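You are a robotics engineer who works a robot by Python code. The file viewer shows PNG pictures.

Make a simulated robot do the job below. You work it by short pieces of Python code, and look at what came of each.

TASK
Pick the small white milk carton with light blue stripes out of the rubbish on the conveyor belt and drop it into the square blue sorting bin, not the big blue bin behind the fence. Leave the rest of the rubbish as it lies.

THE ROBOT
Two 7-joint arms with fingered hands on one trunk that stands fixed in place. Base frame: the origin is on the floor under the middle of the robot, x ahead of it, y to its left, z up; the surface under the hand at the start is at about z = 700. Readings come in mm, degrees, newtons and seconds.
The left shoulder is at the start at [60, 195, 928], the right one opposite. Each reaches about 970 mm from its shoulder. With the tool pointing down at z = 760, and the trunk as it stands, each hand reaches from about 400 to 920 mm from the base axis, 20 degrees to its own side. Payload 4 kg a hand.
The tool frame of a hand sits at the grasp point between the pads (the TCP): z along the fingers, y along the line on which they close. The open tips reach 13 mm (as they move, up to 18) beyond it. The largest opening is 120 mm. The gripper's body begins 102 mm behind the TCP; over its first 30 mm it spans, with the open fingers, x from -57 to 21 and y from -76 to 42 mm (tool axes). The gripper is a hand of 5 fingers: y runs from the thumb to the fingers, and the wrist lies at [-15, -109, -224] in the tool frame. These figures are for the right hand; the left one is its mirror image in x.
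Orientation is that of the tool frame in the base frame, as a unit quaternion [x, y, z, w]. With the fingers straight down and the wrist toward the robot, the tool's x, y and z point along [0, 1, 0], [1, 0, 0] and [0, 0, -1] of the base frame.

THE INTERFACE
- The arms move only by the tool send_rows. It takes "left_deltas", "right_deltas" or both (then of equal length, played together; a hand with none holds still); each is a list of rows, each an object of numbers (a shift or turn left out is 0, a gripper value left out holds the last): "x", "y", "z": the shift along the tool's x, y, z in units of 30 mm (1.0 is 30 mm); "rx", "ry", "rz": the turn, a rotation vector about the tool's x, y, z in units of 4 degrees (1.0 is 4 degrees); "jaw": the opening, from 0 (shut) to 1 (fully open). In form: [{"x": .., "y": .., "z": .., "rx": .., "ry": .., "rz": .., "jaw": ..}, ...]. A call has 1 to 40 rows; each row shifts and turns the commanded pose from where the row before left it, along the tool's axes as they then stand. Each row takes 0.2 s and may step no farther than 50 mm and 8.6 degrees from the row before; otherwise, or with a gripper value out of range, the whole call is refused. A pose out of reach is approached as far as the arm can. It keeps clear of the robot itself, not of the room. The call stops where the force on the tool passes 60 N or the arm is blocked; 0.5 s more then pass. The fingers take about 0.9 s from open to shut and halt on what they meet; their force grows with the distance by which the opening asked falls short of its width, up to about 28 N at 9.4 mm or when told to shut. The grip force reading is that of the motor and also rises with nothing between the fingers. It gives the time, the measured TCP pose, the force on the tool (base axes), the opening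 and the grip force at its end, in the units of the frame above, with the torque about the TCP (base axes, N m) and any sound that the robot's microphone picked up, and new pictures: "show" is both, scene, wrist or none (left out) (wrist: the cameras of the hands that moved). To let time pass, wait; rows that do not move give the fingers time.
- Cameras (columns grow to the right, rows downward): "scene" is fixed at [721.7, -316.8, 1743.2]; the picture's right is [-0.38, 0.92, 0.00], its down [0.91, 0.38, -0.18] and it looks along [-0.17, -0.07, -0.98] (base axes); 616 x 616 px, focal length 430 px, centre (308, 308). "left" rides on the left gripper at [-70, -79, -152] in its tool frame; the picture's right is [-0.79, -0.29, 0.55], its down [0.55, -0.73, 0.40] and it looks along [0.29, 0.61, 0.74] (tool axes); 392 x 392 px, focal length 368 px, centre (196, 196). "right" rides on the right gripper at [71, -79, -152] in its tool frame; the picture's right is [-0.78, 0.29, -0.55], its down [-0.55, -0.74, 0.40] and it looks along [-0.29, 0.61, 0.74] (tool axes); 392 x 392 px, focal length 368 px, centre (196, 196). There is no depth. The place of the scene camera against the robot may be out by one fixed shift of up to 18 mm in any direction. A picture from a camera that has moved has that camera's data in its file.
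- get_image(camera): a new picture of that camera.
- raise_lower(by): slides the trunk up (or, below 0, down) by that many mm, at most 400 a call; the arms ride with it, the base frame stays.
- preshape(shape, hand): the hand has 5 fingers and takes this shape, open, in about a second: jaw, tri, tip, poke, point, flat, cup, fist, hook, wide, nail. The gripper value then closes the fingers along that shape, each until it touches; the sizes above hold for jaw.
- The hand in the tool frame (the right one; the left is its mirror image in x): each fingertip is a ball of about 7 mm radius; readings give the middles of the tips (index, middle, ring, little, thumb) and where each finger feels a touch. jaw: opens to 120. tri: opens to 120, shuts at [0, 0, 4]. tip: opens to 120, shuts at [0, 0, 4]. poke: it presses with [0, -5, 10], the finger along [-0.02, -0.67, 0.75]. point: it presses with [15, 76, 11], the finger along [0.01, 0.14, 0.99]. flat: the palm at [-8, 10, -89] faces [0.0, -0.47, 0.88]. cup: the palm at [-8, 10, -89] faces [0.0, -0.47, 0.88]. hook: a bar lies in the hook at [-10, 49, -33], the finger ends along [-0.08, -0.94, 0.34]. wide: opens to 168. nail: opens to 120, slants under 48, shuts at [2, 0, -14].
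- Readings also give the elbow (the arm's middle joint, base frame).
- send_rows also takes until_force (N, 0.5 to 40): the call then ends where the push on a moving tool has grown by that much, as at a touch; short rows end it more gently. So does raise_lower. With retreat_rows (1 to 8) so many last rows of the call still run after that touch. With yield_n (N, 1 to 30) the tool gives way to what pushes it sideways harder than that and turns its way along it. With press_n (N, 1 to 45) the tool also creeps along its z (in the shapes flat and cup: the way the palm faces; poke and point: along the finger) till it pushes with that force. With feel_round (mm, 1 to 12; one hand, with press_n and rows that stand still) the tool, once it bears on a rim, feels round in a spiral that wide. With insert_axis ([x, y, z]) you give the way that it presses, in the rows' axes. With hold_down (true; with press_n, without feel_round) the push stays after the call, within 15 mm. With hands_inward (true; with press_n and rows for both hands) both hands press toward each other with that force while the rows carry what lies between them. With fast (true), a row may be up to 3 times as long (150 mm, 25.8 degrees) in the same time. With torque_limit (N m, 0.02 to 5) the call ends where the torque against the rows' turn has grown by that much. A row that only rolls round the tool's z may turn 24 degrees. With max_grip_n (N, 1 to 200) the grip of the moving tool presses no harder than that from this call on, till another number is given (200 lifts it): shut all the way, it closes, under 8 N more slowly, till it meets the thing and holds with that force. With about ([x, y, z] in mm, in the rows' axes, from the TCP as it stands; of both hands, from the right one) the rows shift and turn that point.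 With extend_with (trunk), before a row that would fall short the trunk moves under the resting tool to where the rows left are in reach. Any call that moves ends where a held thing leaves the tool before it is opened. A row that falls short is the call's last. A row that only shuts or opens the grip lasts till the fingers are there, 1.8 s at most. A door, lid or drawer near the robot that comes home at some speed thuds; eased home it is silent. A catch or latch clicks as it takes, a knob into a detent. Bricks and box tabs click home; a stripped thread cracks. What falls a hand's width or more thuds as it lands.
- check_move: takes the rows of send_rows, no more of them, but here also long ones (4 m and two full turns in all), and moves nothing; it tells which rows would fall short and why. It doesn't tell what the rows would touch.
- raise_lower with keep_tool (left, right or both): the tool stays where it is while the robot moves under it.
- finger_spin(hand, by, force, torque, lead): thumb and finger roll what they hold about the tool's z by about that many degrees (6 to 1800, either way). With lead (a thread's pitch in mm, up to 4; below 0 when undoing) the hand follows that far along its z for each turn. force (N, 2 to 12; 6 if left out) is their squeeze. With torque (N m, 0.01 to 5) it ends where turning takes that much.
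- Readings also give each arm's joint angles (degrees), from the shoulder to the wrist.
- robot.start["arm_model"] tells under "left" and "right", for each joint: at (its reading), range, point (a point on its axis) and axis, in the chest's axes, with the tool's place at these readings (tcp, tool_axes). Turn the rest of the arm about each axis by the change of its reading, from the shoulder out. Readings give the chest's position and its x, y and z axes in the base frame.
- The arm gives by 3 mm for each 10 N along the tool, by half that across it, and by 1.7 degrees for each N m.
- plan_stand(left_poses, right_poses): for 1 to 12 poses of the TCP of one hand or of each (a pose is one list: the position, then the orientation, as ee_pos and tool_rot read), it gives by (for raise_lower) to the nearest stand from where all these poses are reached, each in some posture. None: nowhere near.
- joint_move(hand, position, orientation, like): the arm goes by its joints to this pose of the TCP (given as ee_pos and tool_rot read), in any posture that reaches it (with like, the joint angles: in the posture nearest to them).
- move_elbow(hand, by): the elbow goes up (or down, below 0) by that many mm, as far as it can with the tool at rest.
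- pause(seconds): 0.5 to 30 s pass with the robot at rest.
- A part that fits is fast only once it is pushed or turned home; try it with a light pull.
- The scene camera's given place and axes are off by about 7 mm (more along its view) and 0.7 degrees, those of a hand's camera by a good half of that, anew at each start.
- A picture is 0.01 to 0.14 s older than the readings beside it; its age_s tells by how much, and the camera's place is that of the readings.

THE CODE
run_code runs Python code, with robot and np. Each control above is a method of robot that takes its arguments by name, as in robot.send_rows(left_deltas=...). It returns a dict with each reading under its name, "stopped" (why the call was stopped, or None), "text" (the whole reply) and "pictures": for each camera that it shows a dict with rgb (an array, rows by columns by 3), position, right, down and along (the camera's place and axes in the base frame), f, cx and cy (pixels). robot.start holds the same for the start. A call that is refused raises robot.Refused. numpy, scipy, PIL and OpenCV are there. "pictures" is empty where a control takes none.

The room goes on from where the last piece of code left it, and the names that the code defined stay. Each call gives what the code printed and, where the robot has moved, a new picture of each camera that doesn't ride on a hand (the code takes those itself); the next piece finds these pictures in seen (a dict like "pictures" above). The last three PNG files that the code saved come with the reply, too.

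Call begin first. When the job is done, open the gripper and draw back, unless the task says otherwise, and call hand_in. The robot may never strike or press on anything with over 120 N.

Request:
begin()

```text
The code runs in /workdir/runs/start0.
clock: 0.0
left_ee_pos: [615.0, -45.8, 946.6]
left_tool_rot: [0.707, 0.707, 0.0, -0.001]
left_force: [-0.4, 0.5, 0.2]
left_moment: [-0.01, -0.01, -0.03]
left_grip_width: 119.6
left_grasp_force: 0.1
left_shape: jaw
left_fingertips: [[-6.2, 66.8, 5.3], [11.3, 66.5, 5.3], [27.0, 67.8, 0.3], [42.9, 69.4, -18.1], [-0.2, -67.0, 1.8]]
left_joint angles: [-76.3, 46.1, -56.5, 90.2, 2.1, 37.3, 29.4]
left_elbow: [152.6, 34.7, 1230.7]
right_ee_pos: [194.4, -596.2, 934.6]
right_tool_rot: [0.706, 0.708, 0.001, 0.0]
right_force: [0.2, -0.1, -0.3]
right_moment: [-0.01, -0.03, 0.0]
right_grip_width: 119.9
right_grasp_force: 0.1
right_shape: jaw
right_fingertips: [[5.8, 67.3, 5.4], [-10.7, 67.3, 4.7], [-28.5, 67.7, 0.2], [-43.6, 69.7, -17.8], [0.3, -67.2, 1.9]]
right_joint angles: [33.6, -19.4, -30.0, 105.2, 18.4, 60.1, -76.5]
right_elbow: [-21.2, -281.7, 1262.7]
trunk travel left (down, up): [-350.0, 240.0]
chest position: [0.6, -2.6, 928.0]
chest axes: [[1.0, -0.0002, -0.0007], [0.0002, 1.0, 0.0016], [0.0007, -0.0016, 1.0]]
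at 0 s; pictures: scene
```

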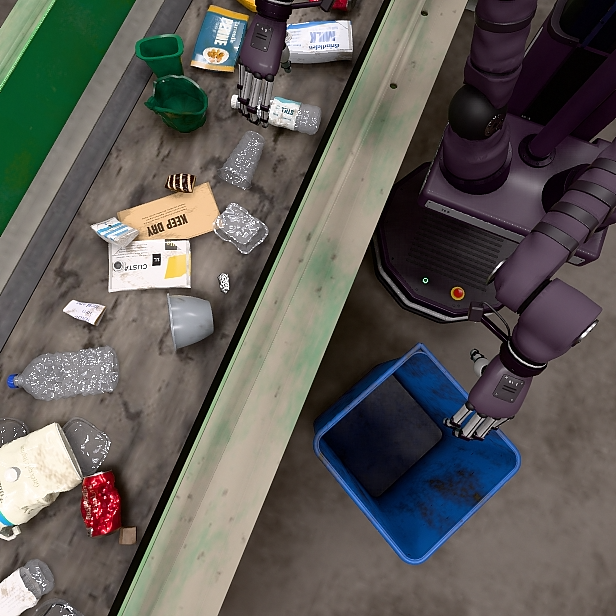

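```python
from PIL import Image
import cv2, json
print(robot.start.keys())
print({k:v for k,v in robot.start.items() if k not in ('pictures','text')})
s=robot.start['pictures']['scene']
print({k:v for k,v in s.items() if k!='rgb'})
r=robot.get_image(camera='scene')
print(r.keys(), r['text'])
s2=r['pictures']['scene']
im=Image.fromarray(s2['rgb'])
im.resize((1232,1232),Image.LANCZOS).save('scene2x.png')
im.crop((60,160,260,360)).resize((1000,1000),Image.LANCZOS).save('crop.png')
l=robot.get_image(camera='left')['pictures']['left']
rr=robot.get_image(camera='right')['pictures']['right']
Image.fromarray(np.hstack([l['rgb'],rr['rgb']])).resize((1568,784),Image.LANCZOS).save('hands.png')
print(np.abs(s2['rgb'].astype(int)-s['rgb']).mean())
```

```text
dict_keys(['stopped', 'text', 'clock', 'left_ee_pos', 'left_tool_rot', 'left_force', 'left_moment', 'left_grip_width', 'left_grasp_force', 'left_shape', 'left_fingertips', 'left_joint angles', 'left_elbow', 'right_ee_pos', 'right_tool_rot', 'right_force', 'right_moment', 'right_grip_width', 'right_grasp_force', 'right_shape', 'right_fingertips', 'right_joint angles', 'right_elbow', 'trunk travel left (down, up)', 'chest position', 'chest axes', 'pictures', 'arm_model'])
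{'stopped': None, 'clock': 0.0, 'left_ee_pos': [615.0, -45.8, 946.6], 'left_tool_rot': [0.707, 0.707, 0.0, -0.001], 'left_force': [-0.4, 0.5, 0.2], 'left_moment': [-0.01, -0.01, -0.03], 'left_grip_width': 119.6, 'left_grasp_force': 0.1, 'left_shape': 'jaw', 'left_fingertips': [[-6.2, 66.8, 5.3], [11.3, 66.5, 5.3], [27.0, 67.8, 0.3], [42.9, 69.4, -18.1], [-0.2, -67.0, 1.8]], 'left_joint angles': [-76.3, 46.1, -56.5, 90.2, 2.1, 37.3, 29.4], 'left_elbow': [152.6, 34.7, 1230.7], 'right_ee_pos': [194.4, -596.2, 934.6], 'right_tool_rot': [0.706, 0.708, 0.001, 0.0], 'right_force': [0.2, -0.1, -0.3], 'right_moment': [-0.01, -0.03, 0.0], 'right_grip_width': 119.9, 'right_grasp_force': 0.1, 'right_shape': 'jaw', 'right_fingertips': [[5.8, 67.3, 5.4], [-10.7, 67.3, 4.7], [-28.5, 67.7, 0.2], [-43.6, 69.7, -17.8], [0.3, -67.2, 1.9]], 'right_joint angles': [33.6, -19.4, -30.0, 105.2, 18.4, 60.1, -76.5], 'right_elbow': [-21.2, -281.7, 1262.7], 'trunk travel left (down, up)': [-350.0, 240.0], 'chest position': [0.6, -2.6, 928.0], 'chest axes': [[1.0, -0.0002, -0.0007], [0.0002, 1.0, 0.0016], [0.0007, -0.0016, 1.0]], 'arm_model': {'left': {'at': [-76.27, 46.11, -56.52, 90.22, 2.08, 37.29, 29.38], 'range': [[-129.0, 129.0], [-84.0, 118.0], [-147.0, 147.0], [2.0, 147.0], [-164.0, 164.0], [-115.0, 115.0], [-172.0, 172.0]], 'point': [[59.4, 138.9, -156.0], [59.3, 196.1, 0.0], [77.3, 151.9, 94.3], [153.3, 37.3, 302.5], [261.8, -12.2, 300.3], [503.8, -27.4, 243.3], [546.0, -27.5, 187.4]], 'axis': [[-0.0007, 0.3444, 0.9388], [0.9715, 0.2228, -0.081], [-0.1704, 0.4185, -0.8921], [0.3984, 0.8573, 0.3261], [-0.9006, 0.2982, 0.3163], [0.3918, 0.872, 0.2936], [-0.6025, 0.002, 0.7981]], 'slides': [False, False, False, False, False, False, False], 'tcp': [612.6, -42.9, 19.7], 'tool_axes': [[0.0003, 1.0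, -0.0022], [1.0, -0.0003, 0.0008], [0.0008, -0.0022, -1.0]]}, 'right': {'at': [33.59, -19.42, -30.01, 105.21, 18.41, 60.11, -76.46], 'range': [[-129.0, 129.0], [-84.0, 118.0], [-147.0, 147.0], [2.0, 147.0], [-164.0, 164.0], [-115.0, 115.0], [-172.0, 172.0]], 'point': [[59.4, -136.4, -155.6], [59.3, -193.2, 0.6], [30.0, -208.9, 100.9], [-23.3, -280.2, 334.0], [22.9, -390.1, 337.3], [83.8, -608.2, 233.5], [126.0, -608.3, 177.6]], 'axis': [[0.0007, 0.3414, -0.9399], [0.5531, 0.7829, 0.2848], [-0.2777, -0.1491, 0.9491], [0.8718, 0.3759, 0.3141], [0.4623, -0.8434, -0.2737], [0.776, 0.2355, 0.5852], [0.6024, -0.0016, -0.7982]], 'slides': [False, False, False, False, False, False, False], 'tcp': [192.6, -593.7, 9.9], 'tool_axes': [[-0.0001, 1.0, -0.0021], [1.0, 0.0001, 0.0007], [0.0007, -0.0021, -1.0]]}}}
{'position': array([ 721.7, -316.8, 1743.2]), 'right': array([-0.3819,  0.9242,  0.    ]), 'down': array([ 0.9091,  0.3757, -0.1799]), 'along': array([-0.1663, -0.0687, -0.9837]), 'f': 430.0, 'cx': 308.0, 'cy': 308.0, 'age_s': 0.124}
dict_keys(['stopped', 'text', 'taken', 'pictures']) taken
0.7995683293978748
at 0 s; pictures: scene2x.png, crop.png, hands.png
```

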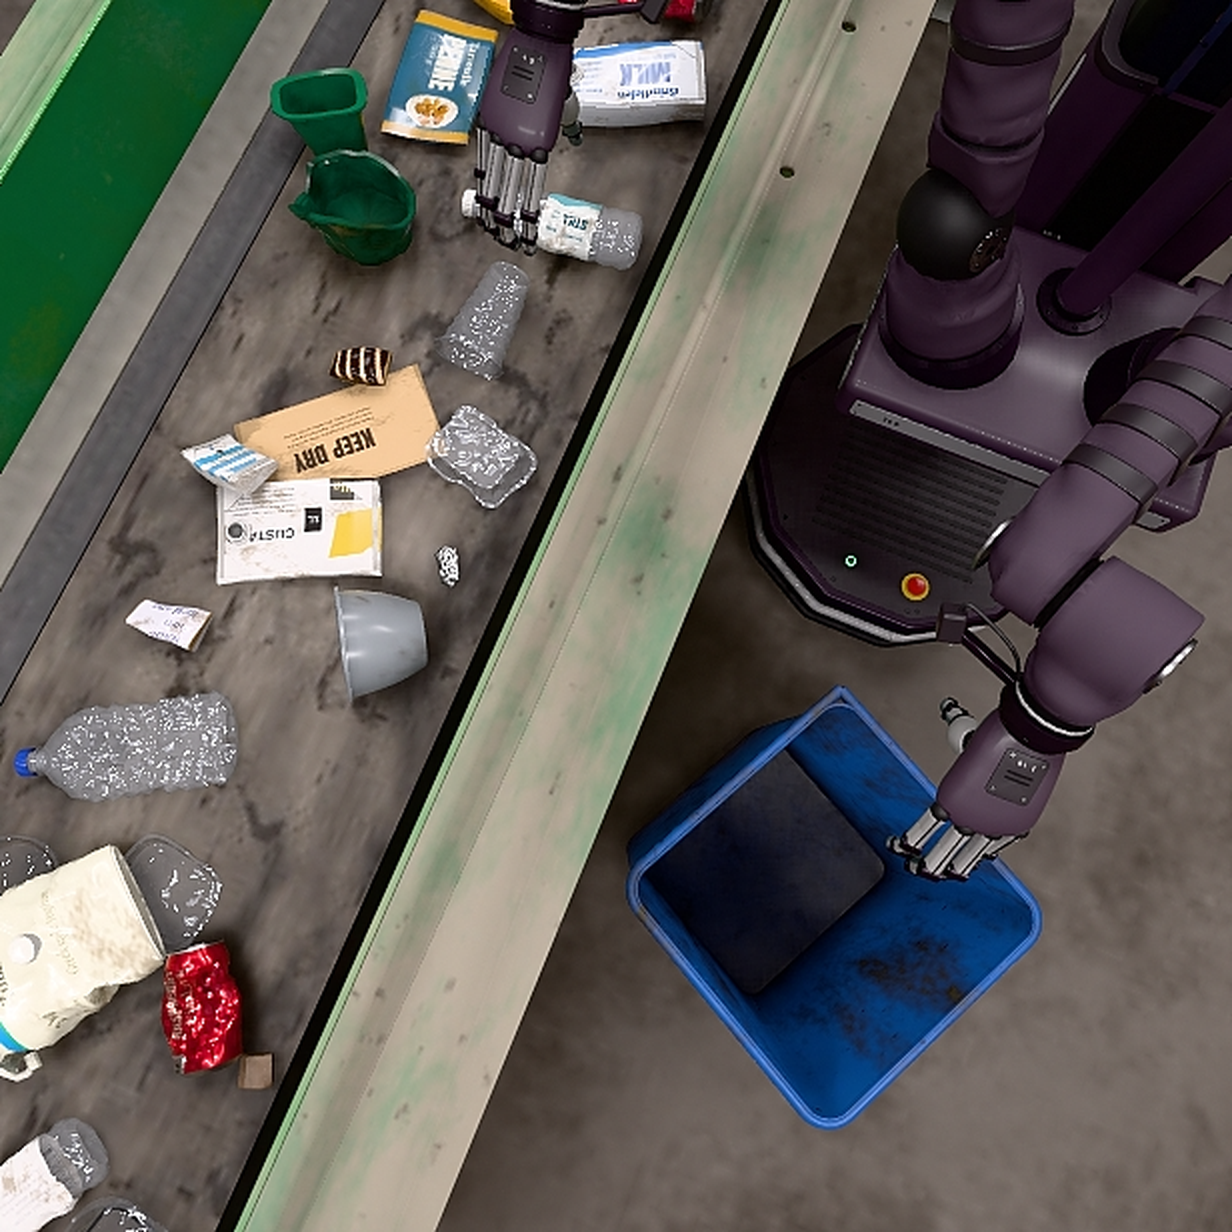

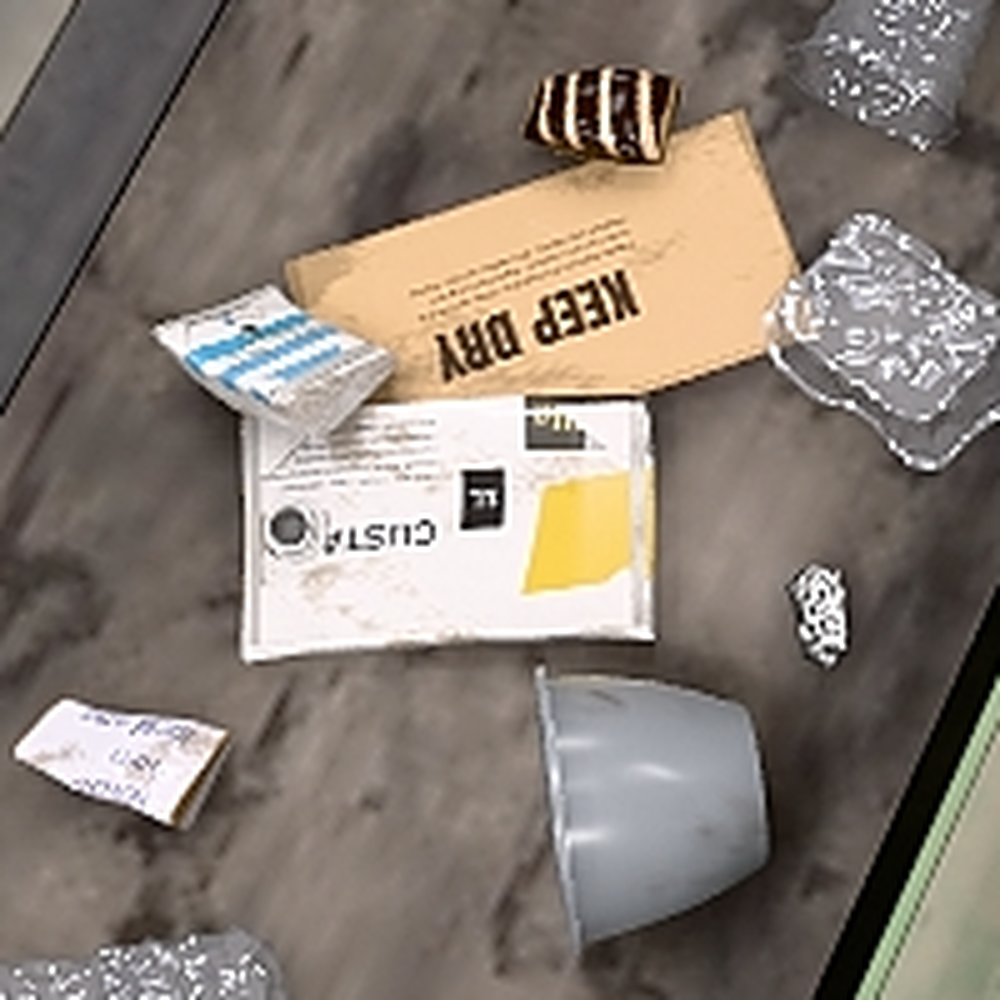

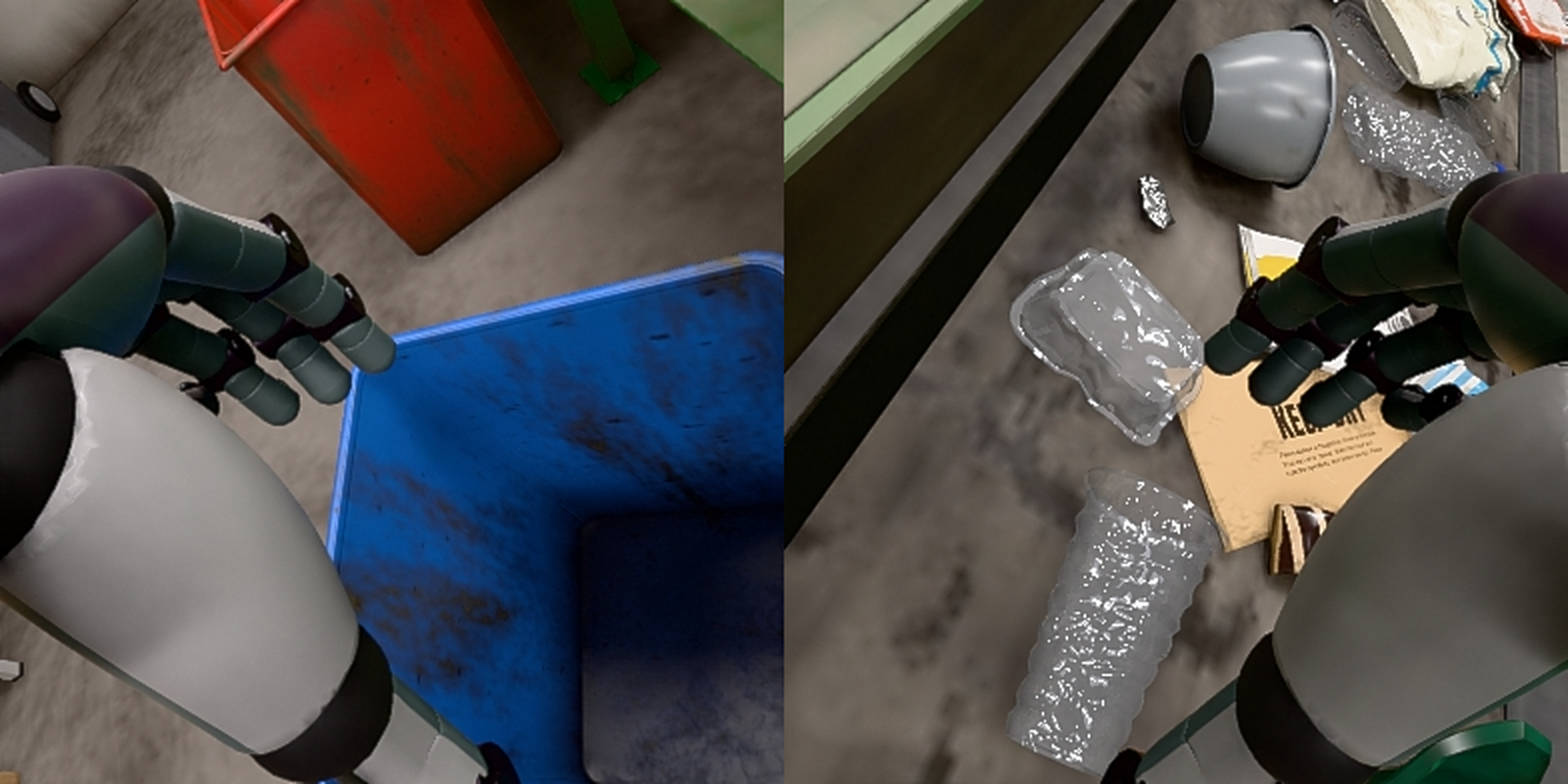

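```python
from scipy.spatial.transform import Rotation as R
def ray(p,u,v):
    d=p['along']+(u-p['cx'])/p['f']*p['right']+(v-p['cy'])/p['f']*p['down']
    return np.array(p['position']),d/np.linalg.norm(d)
def atz(p,u,v,z):
    o,d=ray(p,u,v); return o+d*(z-o[2])/d[2]
def proj(p,X):
    r=np.array(X)-p['position']; a=r@p['along']
    return np.array([p['cx']+p['f']*(r@p['right'])/a,p['cy']+p['f']*(r@p['down'])/a])
S0=s2; R0=rr; L0=l
r=robot.pause(seconds=1.0)
s3=robot.get_image(camera='scene')['pictures']['scene']
print(r['clock'],np.abs(s3['rgb'].astype(int)-S0['rgb']).mean())
a=cv2.cvtColor(S0['rgb'][170:350,60:260],cv2.COLOR_RGB2GRAY).astype(np.float32)
b=cv2.cvtColor(s3['rgb'][170:350,60:260],cv2.COLOR_RGB2GRAY).astype(np.float32)
print(cv2.phaseCorrelate(a,b))
for z in (700,730,760): print(z,atz(S0,114,231,z))
for uv in [(420,345),(314,445),(414,564),(521,462)]:
    print(uv,[atz(S0,*uv,z).round() for z in (500,600,700)])
for uv in [(393,375),(442,436),(377,497)]:
    print(uv,[atz(S0,*uv,z).round() for z in (0,10)])
```

```text
1.0 1.2960791237982796
((0.0017456389633849767, 0.007243562531044745), 0.9998975747426351)
700 [ 549.79328103 -923.03973005  700.        ]
730 [ 554.7369175  -905.60568873  730.        ]
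760 [ 559.68055398 -888.17164741  760.        ]
(420, 345) [array([488., -63., 500.]), array([507., -83., 600.]), array([ 526., -103.,  700.])]
(314, 445) [array([ 863., -240.,  500.]), array([ 851., -247.,  600.]), array([ 840., -253.,  700.])]
(414, 564) [array([1042.,  119.,  500.]), array([1016.,   84.,  600.]), array([990.,  49., 700.])]
(521, 462) [array([686., 304., 500.]), array([689., 254., 600.]), array([692., 204., 700.])]
(393, 375) [array([549., -20.,   0.]), array([550., -21.,  10.])]
(442, 436) [array([697., 240.,   0.]), array([697., 237.,  10.])]
(377, 497) [array([1004.,   85.,    0.]), array([1002.,   82.,   10.])]
at 1 s; pictures: scene
```

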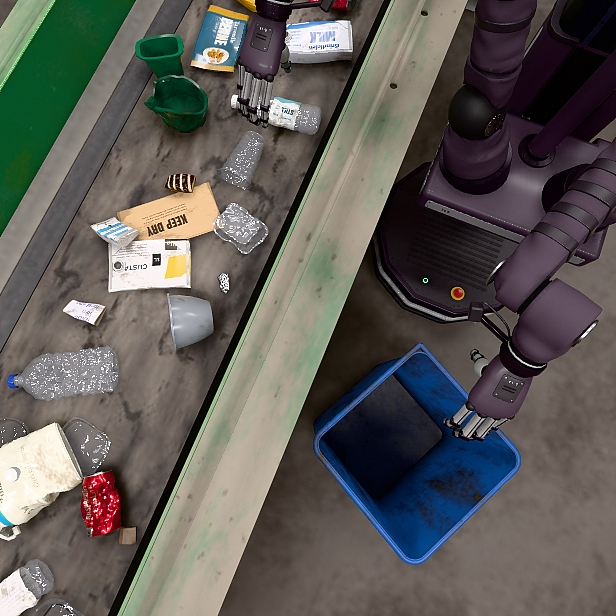

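```python
def tri(obs):
    A=np.zeros((3,3));b=np.zeros(3)
    for p,u,v in obs:
        o,d=ray(p,u,v);M=np.eye(3)-np.outer(d,d);A+=M;b+=M@o
    X=np.linalg.solve(A,b)
    return X.round(1),[np.round(proj(p,X)-[u,v],1) for p,u,v in obs]
print('cardboard corner',tri([(S0,208.3,182.3),(R0,221,276)]))
print('foil',tri([(S0,224,282.5),(R0,185,100.5)]))
print('custa corner',tri([(S0,191,288),(R0,227.5,112.5)]))
ST={'last':robot.start}
def upd(r):
    if 'right_ee_pos' in r: ST['last']=r
    return r
def pose(h='right'):
    r=ST['last']; return np.array(r[h+'_ee_pos'],float),R.from_quat(r[h+'_tool_rot'])
def rows_between(p0,R0_,p1,R1,step=30,ang=6,jaw=None,n=None):
    dr=(R0_.inv()*R1).as_rotvec()
    if n is None: n=max(1,int(np.ceil(max(np.linalg.norm(p1-p0)/step,np.degrees(np.linalg.norm(dr))/ang))))
    rows=[];Rc=R0_
    for i in range(n):
        d=Rc.inv().apply((p1-p0)/n)/30; w=np.degrees(dr/n)/4
        row=dict(x=float(d[0]),y=float(d[1]),z=float(d[2]),rx=float(w[0]),ry=float(w[1]),rz=float(w[2]))
        if jaw is not None: row['jaw']=float(jaw)
        rows.append(row); Rc=Rc*R.from_rotvec(dr/n)
    return rows
def ori(yaw,tilt=0,roll=0):
    # yaw: heading of tool y (deg); tilt: fingers lean outward along heading; roll about tool y
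    c,s=np.cos(np.radians(yaw)),np.sin(np.radians(yaw))
    y=np.array([c,s,0]);z=np.array([0,0,-1.]);x=np.cross(y,z)
    return R.from_matrix(np.c_[x,y,z])*R.from_rotvec([-np.radians(tilt),0,0])*R.from_rotvec([0,np.radians(roll),0])
print(ori(0).as_quat(), ori(-50,20).as_matrix().round(2))
upd(r)
p,Rr=pose()
for yaw in (-20,-40,-60,-80):
  for tilt in (0,15,30):
    c=robot.check_move(right_deltas=rows_between(p,Rr,np.array([555,-905,735.]),ori(yaw,tilt),step=40,ang=8))
    print(yaw,tilt,c['text'][:400].replace('\n',' | '))
```

```text
cardboard corner (array([ 341.6, -749.2,  710.2]), [array([1.1, 0.8]), array([2.2, 1.1])])
foil (array([ 568.2, -598.3,  718.3]), [array([1.7, 0.6]), array([2.6, 1.1])])
custa corner (array([ 611.8, -669.3,  717.8]), [array([0.9, 0.4]), array([1.3, 0.5])])
[0.70710678 0.70710678 0.         0.        ] [[ 0.77  0.6   0.22]
 [ 0.64 -0.72 -0.26]
 [-0.    0.34 -0.94]]
-20 0 right hand would fall short: row 11, 12, 13 (row 11: the arm is stretched; short by 17.0 mm and 1.0 degrees; no clear posture reaches the last pose from here; with extend_with the robot looks for a place from which the rows are in reach) | right fingertips at the last pose, as now bent (base frame): [[618.0, -923.0, 733.0], [612.0, -939.0, 733.0], [607.0, -956.0, 738.0], [603.0, -970.0, 756.0], [490
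-20 15 right hand would fall short: row 13 (row 13: the arm is stretched; short by 36.0 mm and 2.0 degrees; no clear posture reaches the last pose from here; it does with the tool turned by [-27.0, -13.0, -5.0] degrees about the base axes; with extend_with the robot looks for a place from which the rows are in reach) | right fingertips at the last pose, as now bent (base frame): [[616.0, -923.0, 750.0], [6
-20 30 every row is in reach | right fingertips at the last pose, as now bent (base frame): [[612.0, -921.0, 767.0], [606.0, -937.0, 767.0], [598.0, -952.0, 772.0], [585.0, -964.0, 788.0], [499.0, -886.0, 702.0]]
-40 0 right hand would fall short: row 12, 13 (row 12: the arm is stretched; short by 29.0 mm and 2.0 degrees; no clear posture reaches the last pose from here; with extend_with the robot looks for a place from which the rows are in reach) | right fingertips at the last pose, as now bent (base frame): [[608.0, -944.0, 733.0], [597.0, -957.0, 733.0], [586.0, -971.0, 738.0], [578.0, -983.0, 756.0], [501.0, 
-40 15 every row is in reach | right fingertips at the last pose, as now bent (base frame): [[607.0, -944.0, 750.0], [596.0, -957.0, 750.0], [585.0, -970.0, 755.0], [572.0, -979.0, 773.0], [503.0, -865.0, 718.0]]
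-40 30 every row is in reach | right fingertips at the last pose, as now bent (base frame): [[603.0, -940.0, 767.0], [592.0, -953.0, 767.0], [580.0, -965.0, 772.0], [564.0, -971.0, 788.0], [509.0, -869.0, 702.0]]
-60 0 right hand would fall short: row 12, 13 (row 12: the arm is stretched; short by 8.0 mm and 1.0 degrees; no clear posture reaches the last pose from here; it does with the tool turned by [-26.0, -15.0, 0.0] degrees about the base axes; with extend_with the robot looks for a place from which the rows are in reach) | right fingertips at the last pose, as now bent (base frame): [[591.0, -961.0, 733.0], 
-60 15 every row is in reach | right fingertips at the last pose, as now bent (base frame): [[591.0, -960.0, 750.0], [576.0, -969.0, 750.0], [561.0, -977.0, 755.0], [546.0, -981.0, 773.0], [521.0, -850.0, 718.0]]
-60 30 every row is in reach | right fingertips at the last pose, as now bent (base frame): [[588.0, -955.0, 767.0], [573.0, -964.0, 767.0], [558.0, -971.0, 772.0], [541.0, -971.0, 788.0], [524.0, -856.0, 702.0]]
-80 0 right hand would fall short: row 12, 13 (row 12: the arm is stretched; short by 8.0 mm and 1.0 degrees; no clear posture reaches the last pose from here; it does with the tool turned by [-17.0, -25.0, 0.0] degrees about the base axes; with extend_with the robot looks for a place from which the rows are in reach) | right fingertips at the last pose, as now bent (base frame): [[570.0, -971.0, 733.0], 
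-80 15 every row is in reach | right fingertips at the last pose, as now bent (base frame): [[569.0, -970.0, 751.0], [553.0, -973.0, 751.0], [536.0, -975.0, 756.0], [520.0, -974.0, 773.0], [541.0, -843.0, 718.0]]
-80 30 every row is in reach | right fingertips at the last pose, as now bent (base frame): [[569.0, -964.0, 767.0], [552.0, -967.0, 767.0], [535.0, -969.0, 771.0], [519.0, -963.0, 788.0], [543.0, -850.0, 702.0]]
at 1 s; pictures: scene
```

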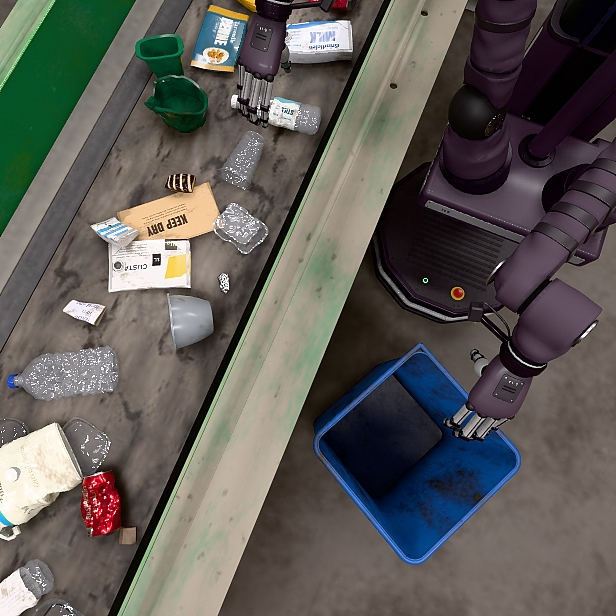

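```python
def go(p1,R1,h='right',step=30,ang=6,jaw=None,check=True,**kw):
    p0,R0_=pose(h)
    rows=rows_between(p0,R0_,np.array(p1,float),R1,step,ang,jaw)
    if check:
        c=robot.check_move(**{h+'_deltas':rows})
        if 'every row is in reach' not in c['text']:
            print('NOT MOVED',c['text'][:500]); return None
    r=upd(robot.send_rows(**{h+'_deltas':rows},**kw))
    rep(r,h); return r
def rep(r,h='right'):
    print('t',r['clock'],'stop',r['stopped'],'pos',r[h+'_ee_pos'],'rot',r[h+'_tool_rot'],'F',r[h+'_force'],'w',r[h+'_grip_width'],'g',r[h+'_grasp_force'],'elbow',r[h+'_elbow'],'chest',r['chest position'])
def snap(name,cam='right',k=2.5):
    p=robot.get_image(camera=cam)['pictures'][cam]
    im=Image.fromarray(p['rgb']); im.resize((int(im.width*k),int(im.height*k)),Image.LANCZOS).save(name+'.png')
    return p
go([415,-860,915],ori(-20))
V1=snap('v1')
```

```text
t 6.5 stop None pos [413.7, -859.0, 918.3] rot [0.82, 0.572, -0.002, -0.001] F [-0.2, 0.1, 0.1] w 120.0 g 0.1 elbow [154.3, -511.6, 1055.5] chest [1.7, -2.0, 928.0]
at 7 s; pictures: scene, v1.png
```

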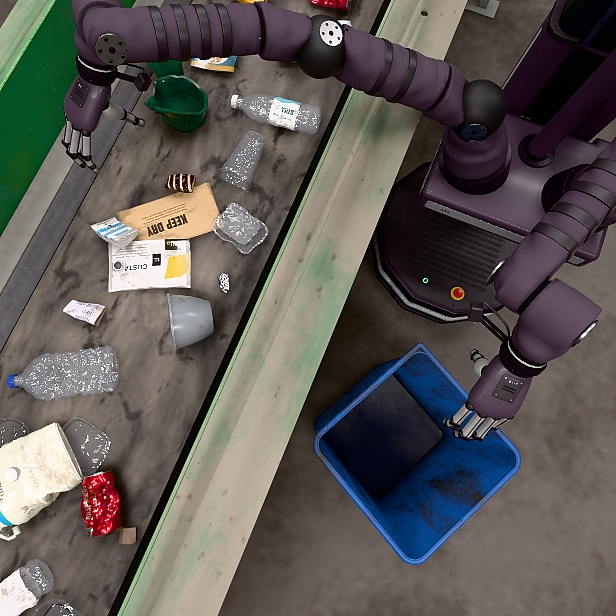

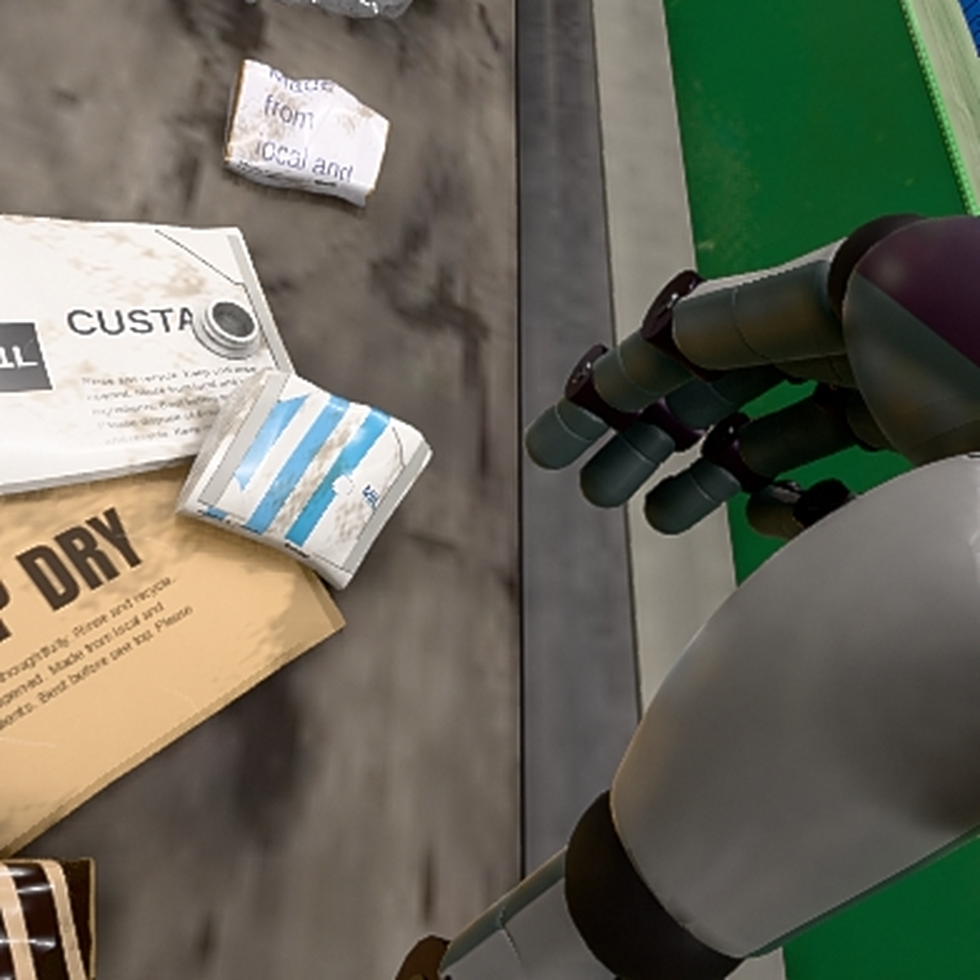

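```python
go([430,-885,820],ori(-15))
V2=snap('v2')
go([430,-840,870],ori(-30))
go([500,-770,850],ori(-75))
V3=snap('v3')
```

```text
NOT MOVED right hand would fall short: row 3, 4 (row 3: the arm is stretched; short by 18.0 mm and 1.0 degrees; the last pose is in reach with the trunk moved by 100.0 mm; with extend_with the robot looks for a place from which the rows are in reach)
right fingertips at the last pose, as now bent (base frame): [[496.0, -897.0, 814.0], [491.0, -914.0, 814.0], [488.0, -931.0, 819.0], [485.0, -945.0, 837.0], [365.0, -869.0, 817.0]]
t 7.5 stop None pos [428.6, -840.0, 871.3] rot [0.866, 0.5, 0.002, -0.001] F [0.1, 0.2, -0.6] w 120.0 g 0.0 elbow [93.3, -510.5, 1083.9] chest [1.7, -2.0, 927.9]
t 9.7 stop None pos [499.5, -771.3, 848.8] rot [0.991, 0.13, 0.002, 0.002] F [-0.3, 0.1, 0.0] w 120.0 g 0.1 elbow [137.6, -488.4, 1113.8] chest [1.9, -1.8, 928.1]
at 10 s; pictures: scene, v2.png, v3.png
```

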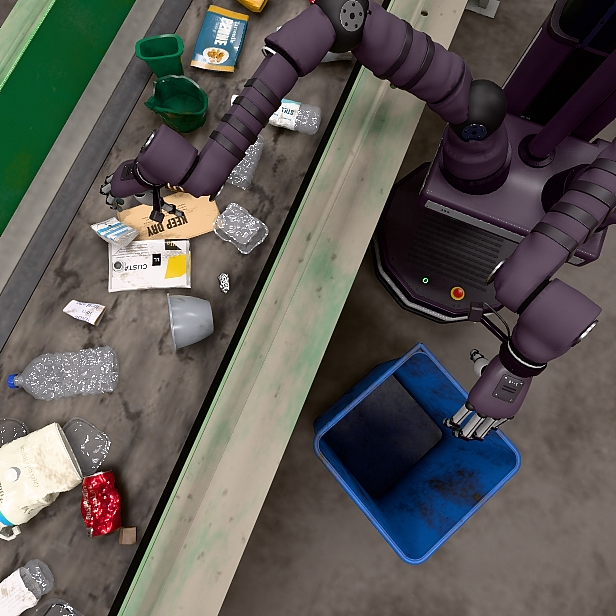

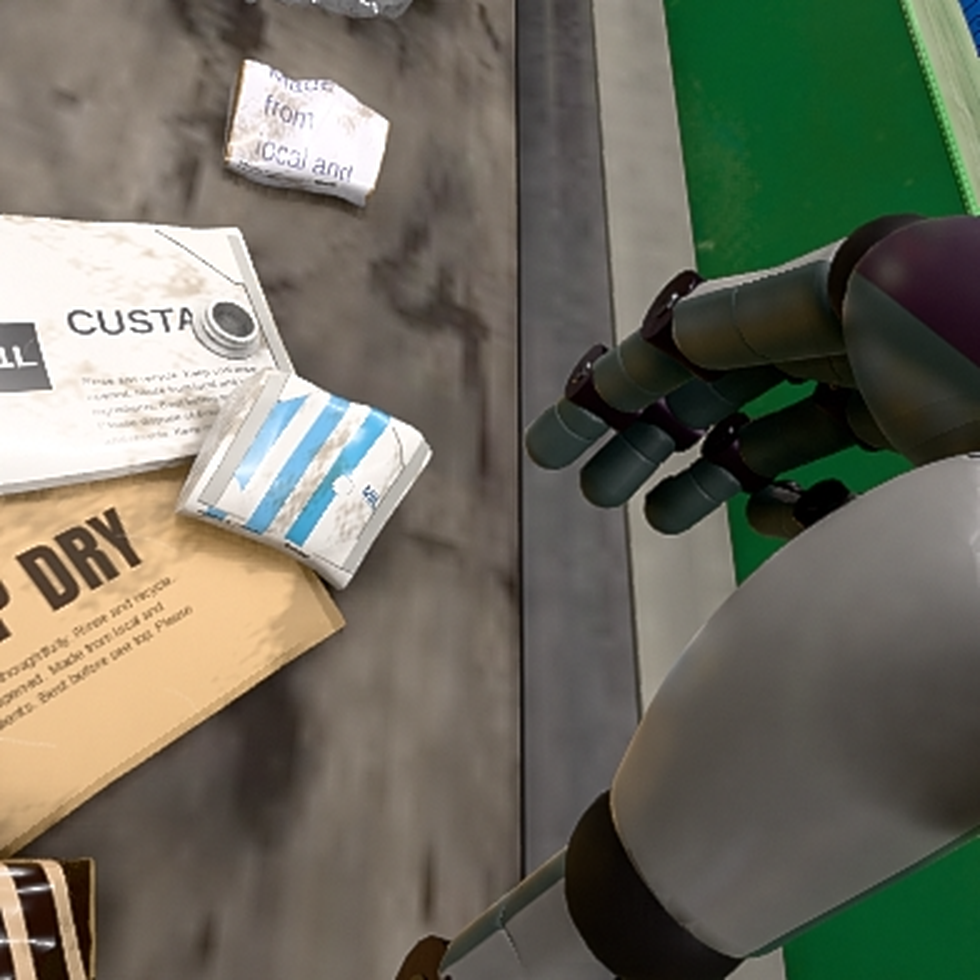

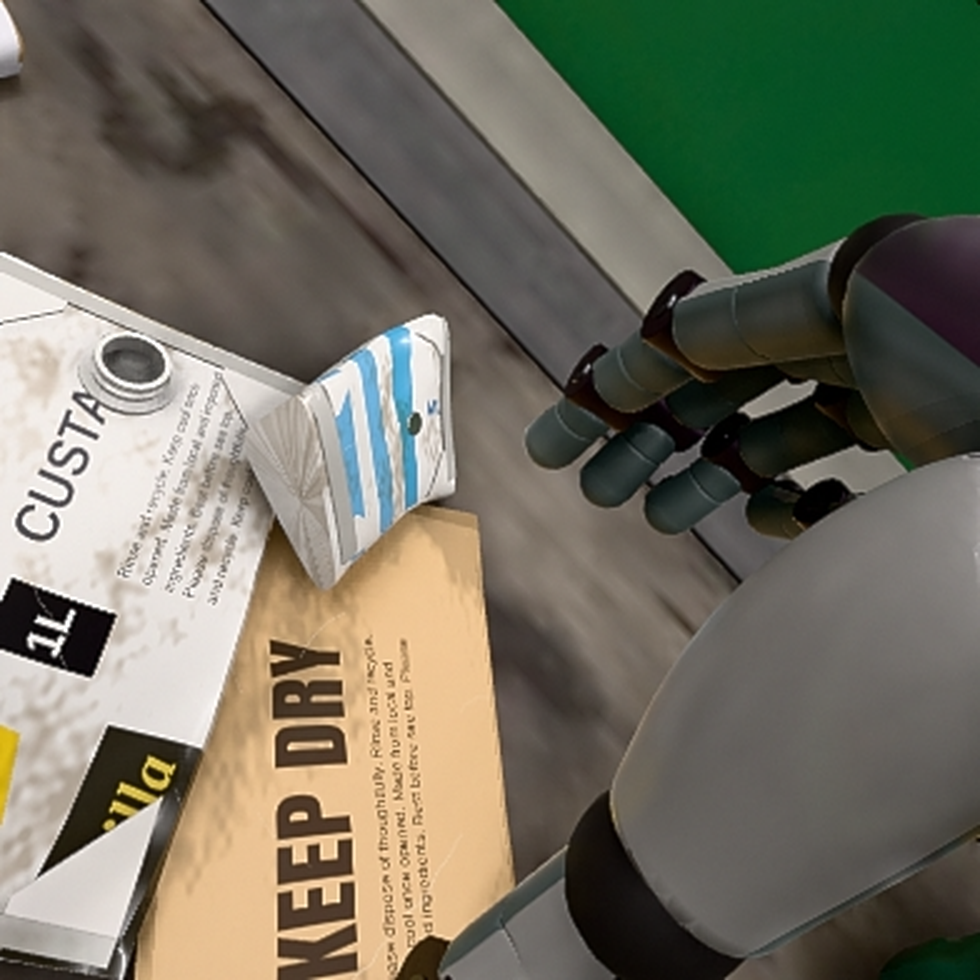

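```python
k=2.5
pts={'A':((178,512),(328,589)),'B':((292,375),(305,390)),'C':((432,450),(443,316)),'D':((343,588),(454,490)),'hole':((343,486),(415,424)),'E':((228,402),(238,430)),'cap':((232,320),(132,360)),'cardcorner':((344,626),(476,515)),'custacorner':((240,229),(-30,240))}
P={}
for n,(a,b) in pts.items():
    X,e=tri([(V1,a[0]/k,a[1]/k),(V3,b[0]/k,b[1]/k)]);P[n]=X
    print(n,X,e,proj(S0,X).round(1))
def crop(p,box,name,k=6):
    im=Image.fromarray(p['rgb']).crop(box); im.resize((im.width*k,im.height*k),Image.BICUBIC).save(name+'.png')
crop(V1,(50,120,200,270),'c1',7);crop(V3,(70,105,220,255),'c3',7)
S1=seen['scene'];crop(S0,(80,200,150,270),'cs',14)
```

```text
A [ 524.9 -837.   731.9] [array([-1.8,  0.8]), array([ 0.6, -2.1])] [144.  230.2]
B [ 577.4 -862.   768.1] [array([-3. ,  1.6]), array([ 1.2, -4.1])] [118.9 240.3]
C [ 565.7 -929.6  768.6] [array([-0.9,  0.6]), array([ 0.3, -1.2])] [ 95.8 225.6]
D [ 514.  -914.1  722.9] [array([-0.6,  0.4]), array([ 0.2, -0.8])] [119.7 216.5]
hole [ 544.4 -896.   754.2] [array([-1.1,  0.7]), array([ 0.4, -1.5])] [115.1 225.1]
E [ 582.4 -851.3  733.6] [array([ 1.3, -0.7]), array([-0.4,  1.7])] [128.  248.5]
cap [ 623.5 -845.3  731.5] [array([-1.1,  0.6]), array([ 0.5, -1.6])] [123.  264.6]
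cardcorner [ 499.6 -918.8  716.5] [array([-0.6,  0.4]), array([ 0.2, -0.8])] [121.7 211.8]
custacorner [ 691.  -845.1  714.2] [array([-1.6,  0.9]), array([ 0.7, -2.7])] [113.5 291.2]
at 10 s; pictures: c1.png, c3.png, cs.png
```

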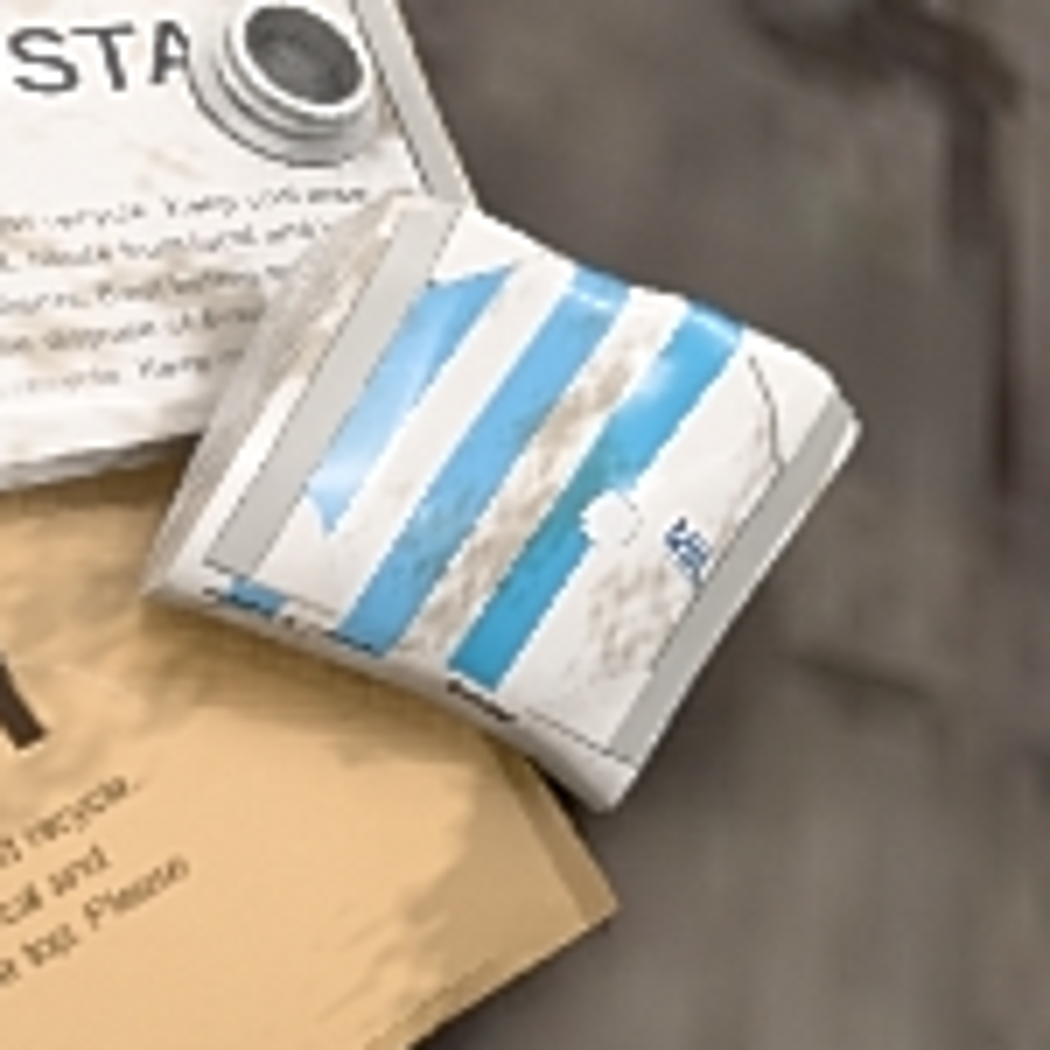

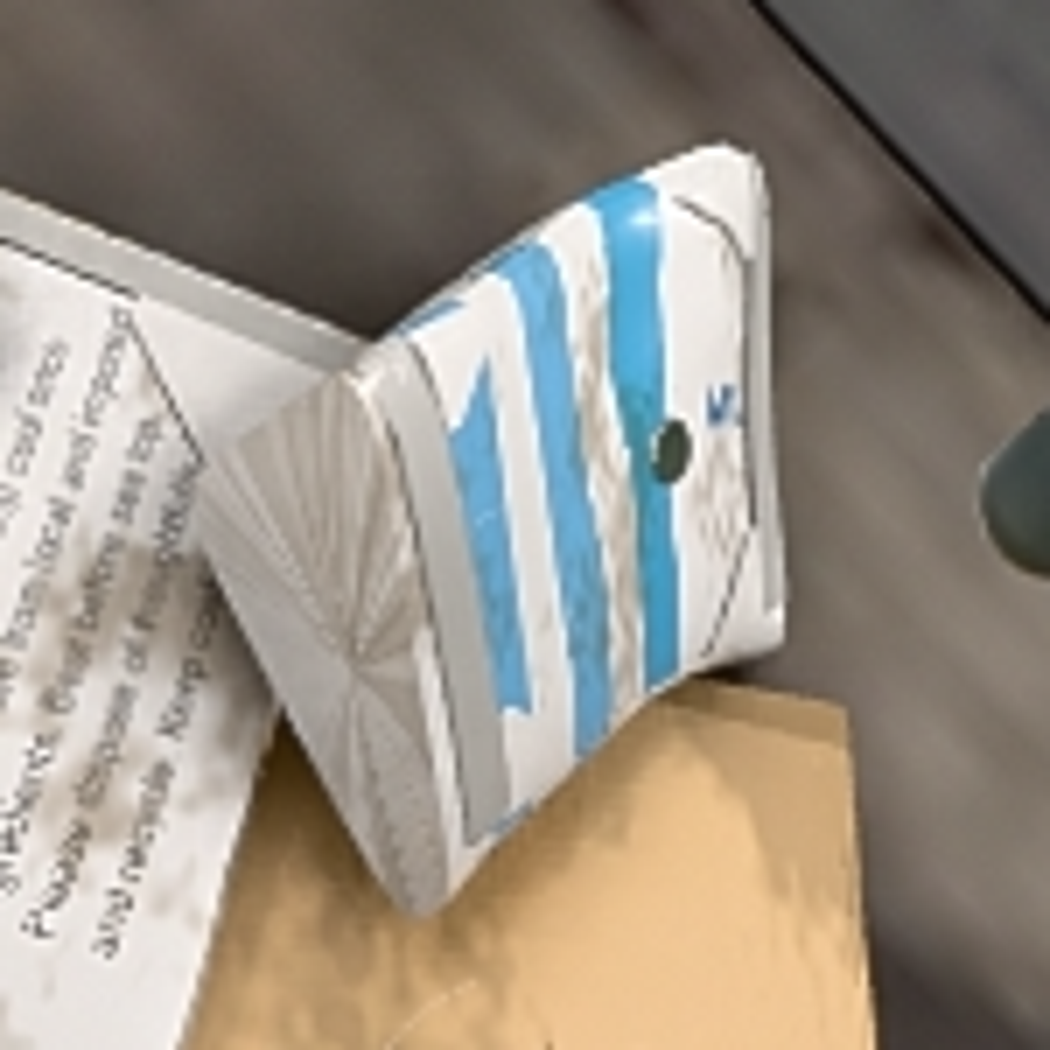

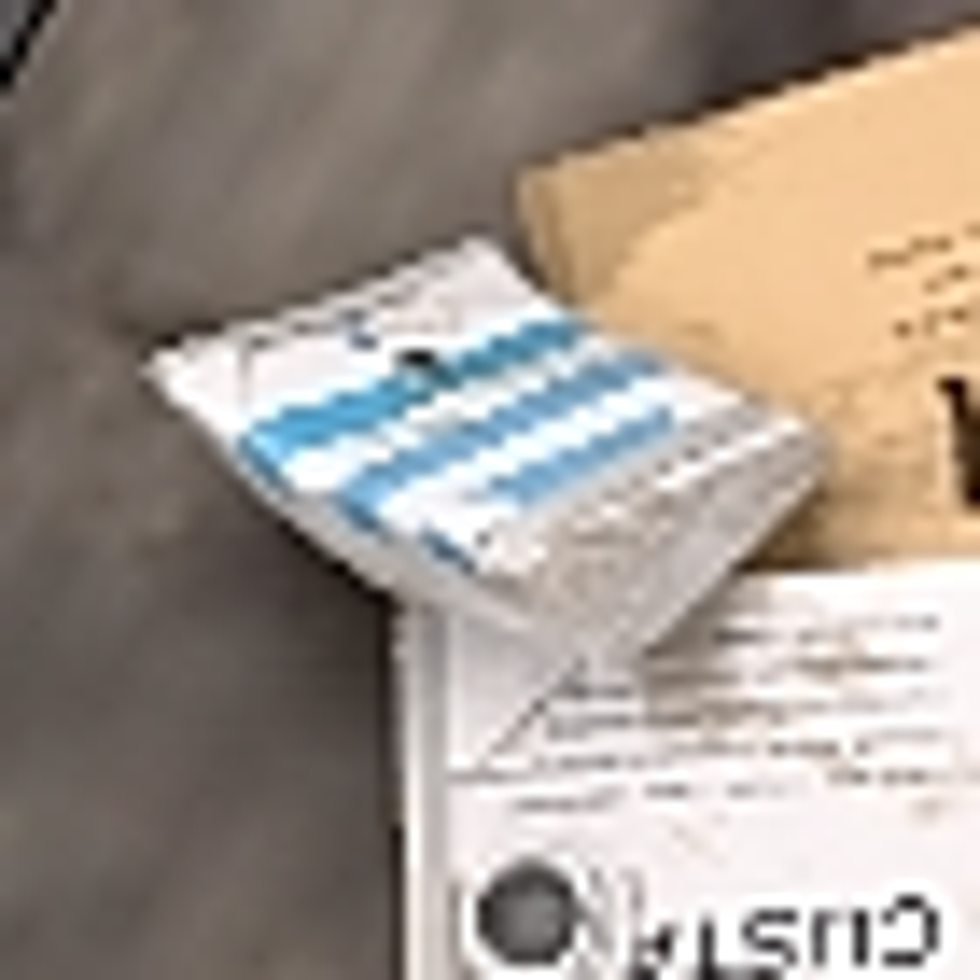

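```python
CAMP=np.array([71,-79,-152.]);CAL=np.array([-0.29,0.61,0.74]);CRT=np.array([-0.78,0.29,-0.55]);CDN=np.array([-0.55,-0.74,0.40])
def viewpose(Rt,target,dist,u=125,v=190):
    d=CAL+(u-196)/368*CRT+(v-196)/368*CDN;d/=np.linalg.norm(d)
    return np.array(target)-Rt.apply(CAMP+d*dist)
CT=np.array([552,-880,745.])
for yaw,tilt,dist in [(-120,0,300),(-140,0,300),(-110,20,300),(-90,25,300),(-130,20,300),(-20,25,280),(-150,10,300)]:
    Rt=ori(yaw,tilt);pp=viewpose(Rt,CT,dist)
    c=robot.check_move(right_deltas=rows_between(*pose(),pp,Rt))
    print(yaw,tilt,pp.round(),c['text'][:260].replace('\n',' | '))
```

```text
-120 0 [ 567. -788.  840.] right hand would fall short: row 7, 8 (row 7: joint 1 at its end (1 is at the shoulder); short by 7.0 mm and 4.0 degrees; no clear posture reaches the last pose from here; it does with the tool turned by [-15.0, -26.0, 0.0] degrees about the base axes; with ex
-140 0 [ 598. -799.  840.] right hand would fall short: row 7, 8, 9, 10, 11 (row 7: joint 1 at its end (1 is at the shoulder); short by 11.0 mm and 6.0 degrees; no clear posture reaches the last pose from here; with extend_with the robot looks for a place from which the rows are in reac
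-110 20 [ 560. -761.  804.] every row is in reach | right fingertips at the last pose, as now bent (base frame): [[545.0, -824.0, 821.0], [529.0, -818.0, 821.0], [514.0, -812.0, 826.0], [501.0, -801.0, 843.0], [583.0, -703.0, 778.0]]
-90 25 [ 519. -761.  794.] every row is in reach | right fingertips at the last pose, as now bent (base frame): [[527.0, -823.0, 816.0], [510.0, -823.0, 816.0], [493.0, -822.0, 821.0], [478.0, -815.0, 838.0], [520.0, -701.0, 762.0]]
-130 20 [ 601. -771.  804.] right hand would fall short: row 8, 9, 10 (row 8: joint 1 at its end (1 is at the shoulder); short by 11.0 mm and 5.0 degrees; no clear posture reaches the last pose from here; it does with the tool turned by [-18.0, -22.0, 10.0] degrees about the base axes; w
-20 25 [ 444. -878.  784.] every row is in reach | right fingertips at the last pose, as now bent (base frame): [[506.0, -894.0, 806.0], [501.0, -910.0, 806.0], [494.0, -925.0, 811.0], [482.0, -937.0, 828.0], [389.0, -858.0, 753.0]]
-150 10 [ 624. -801.  823.] right hand would fall short: row 7, 8, 9, 10, 11, 12, 13 (row 7: joint 1 at its end (1 is at the shoulder); short by 11.0 mm and 6.0 degrees; no clear posture reaches the last pose from here; with extend_with the robot looks for a place from which the rows are
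at 10 s; pictures: scene
```

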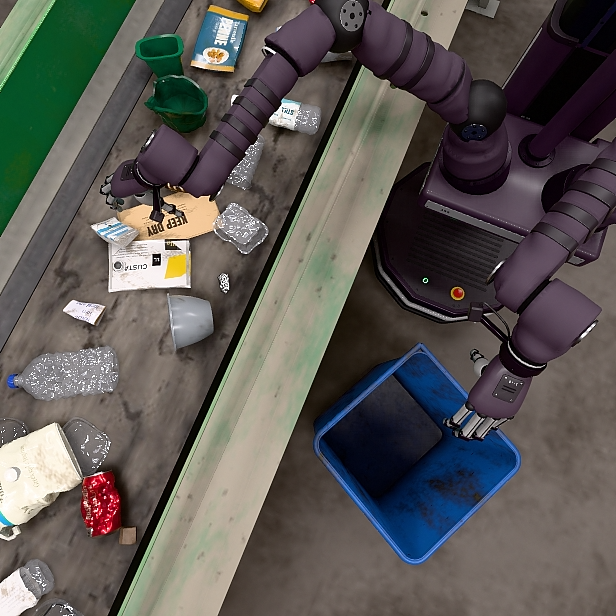

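```python
go([560,-761,815],ori(-110,20))
V4=snap('v4')
go([490,-810,850],ori(-60,20))
go([444,-878,800],ori(-20,25))
V5=snap('v5')
```

```text
t 11.6 stop None pos [560.8, -759.7, 812.2] rot [0.97, -0.172, -0.032, 0.171] F [0.4, 0.0, -0.1] w 120.0 g 0.0 elbow [254.6, -481.9, 999.8] chest [1.6, -1.2, 926.4]
t 14.3 stop None pos [491.7, -810.8, 852.0] rot [0.951, 0.256, 0.043, 0.169] F [0.8, 0.5, -0.7] w 120.0 g 0.1 elbow [52.4, -517.2, 1072.9] chest [0.8, -1.8, 926.8]
t 16.6 stop None pos [442.3, -879.4, 799.8] rot [0.799, 0.56, 0.126, 0.178] F [-0.1, -0.6, 0.0] w 120.0 g 0.0 elbow [71.6, -524.5, 1058.5] chest [0.6, -2.0, 926.9]
at 17 s; pictures: scene, v4.png, v5.png
```

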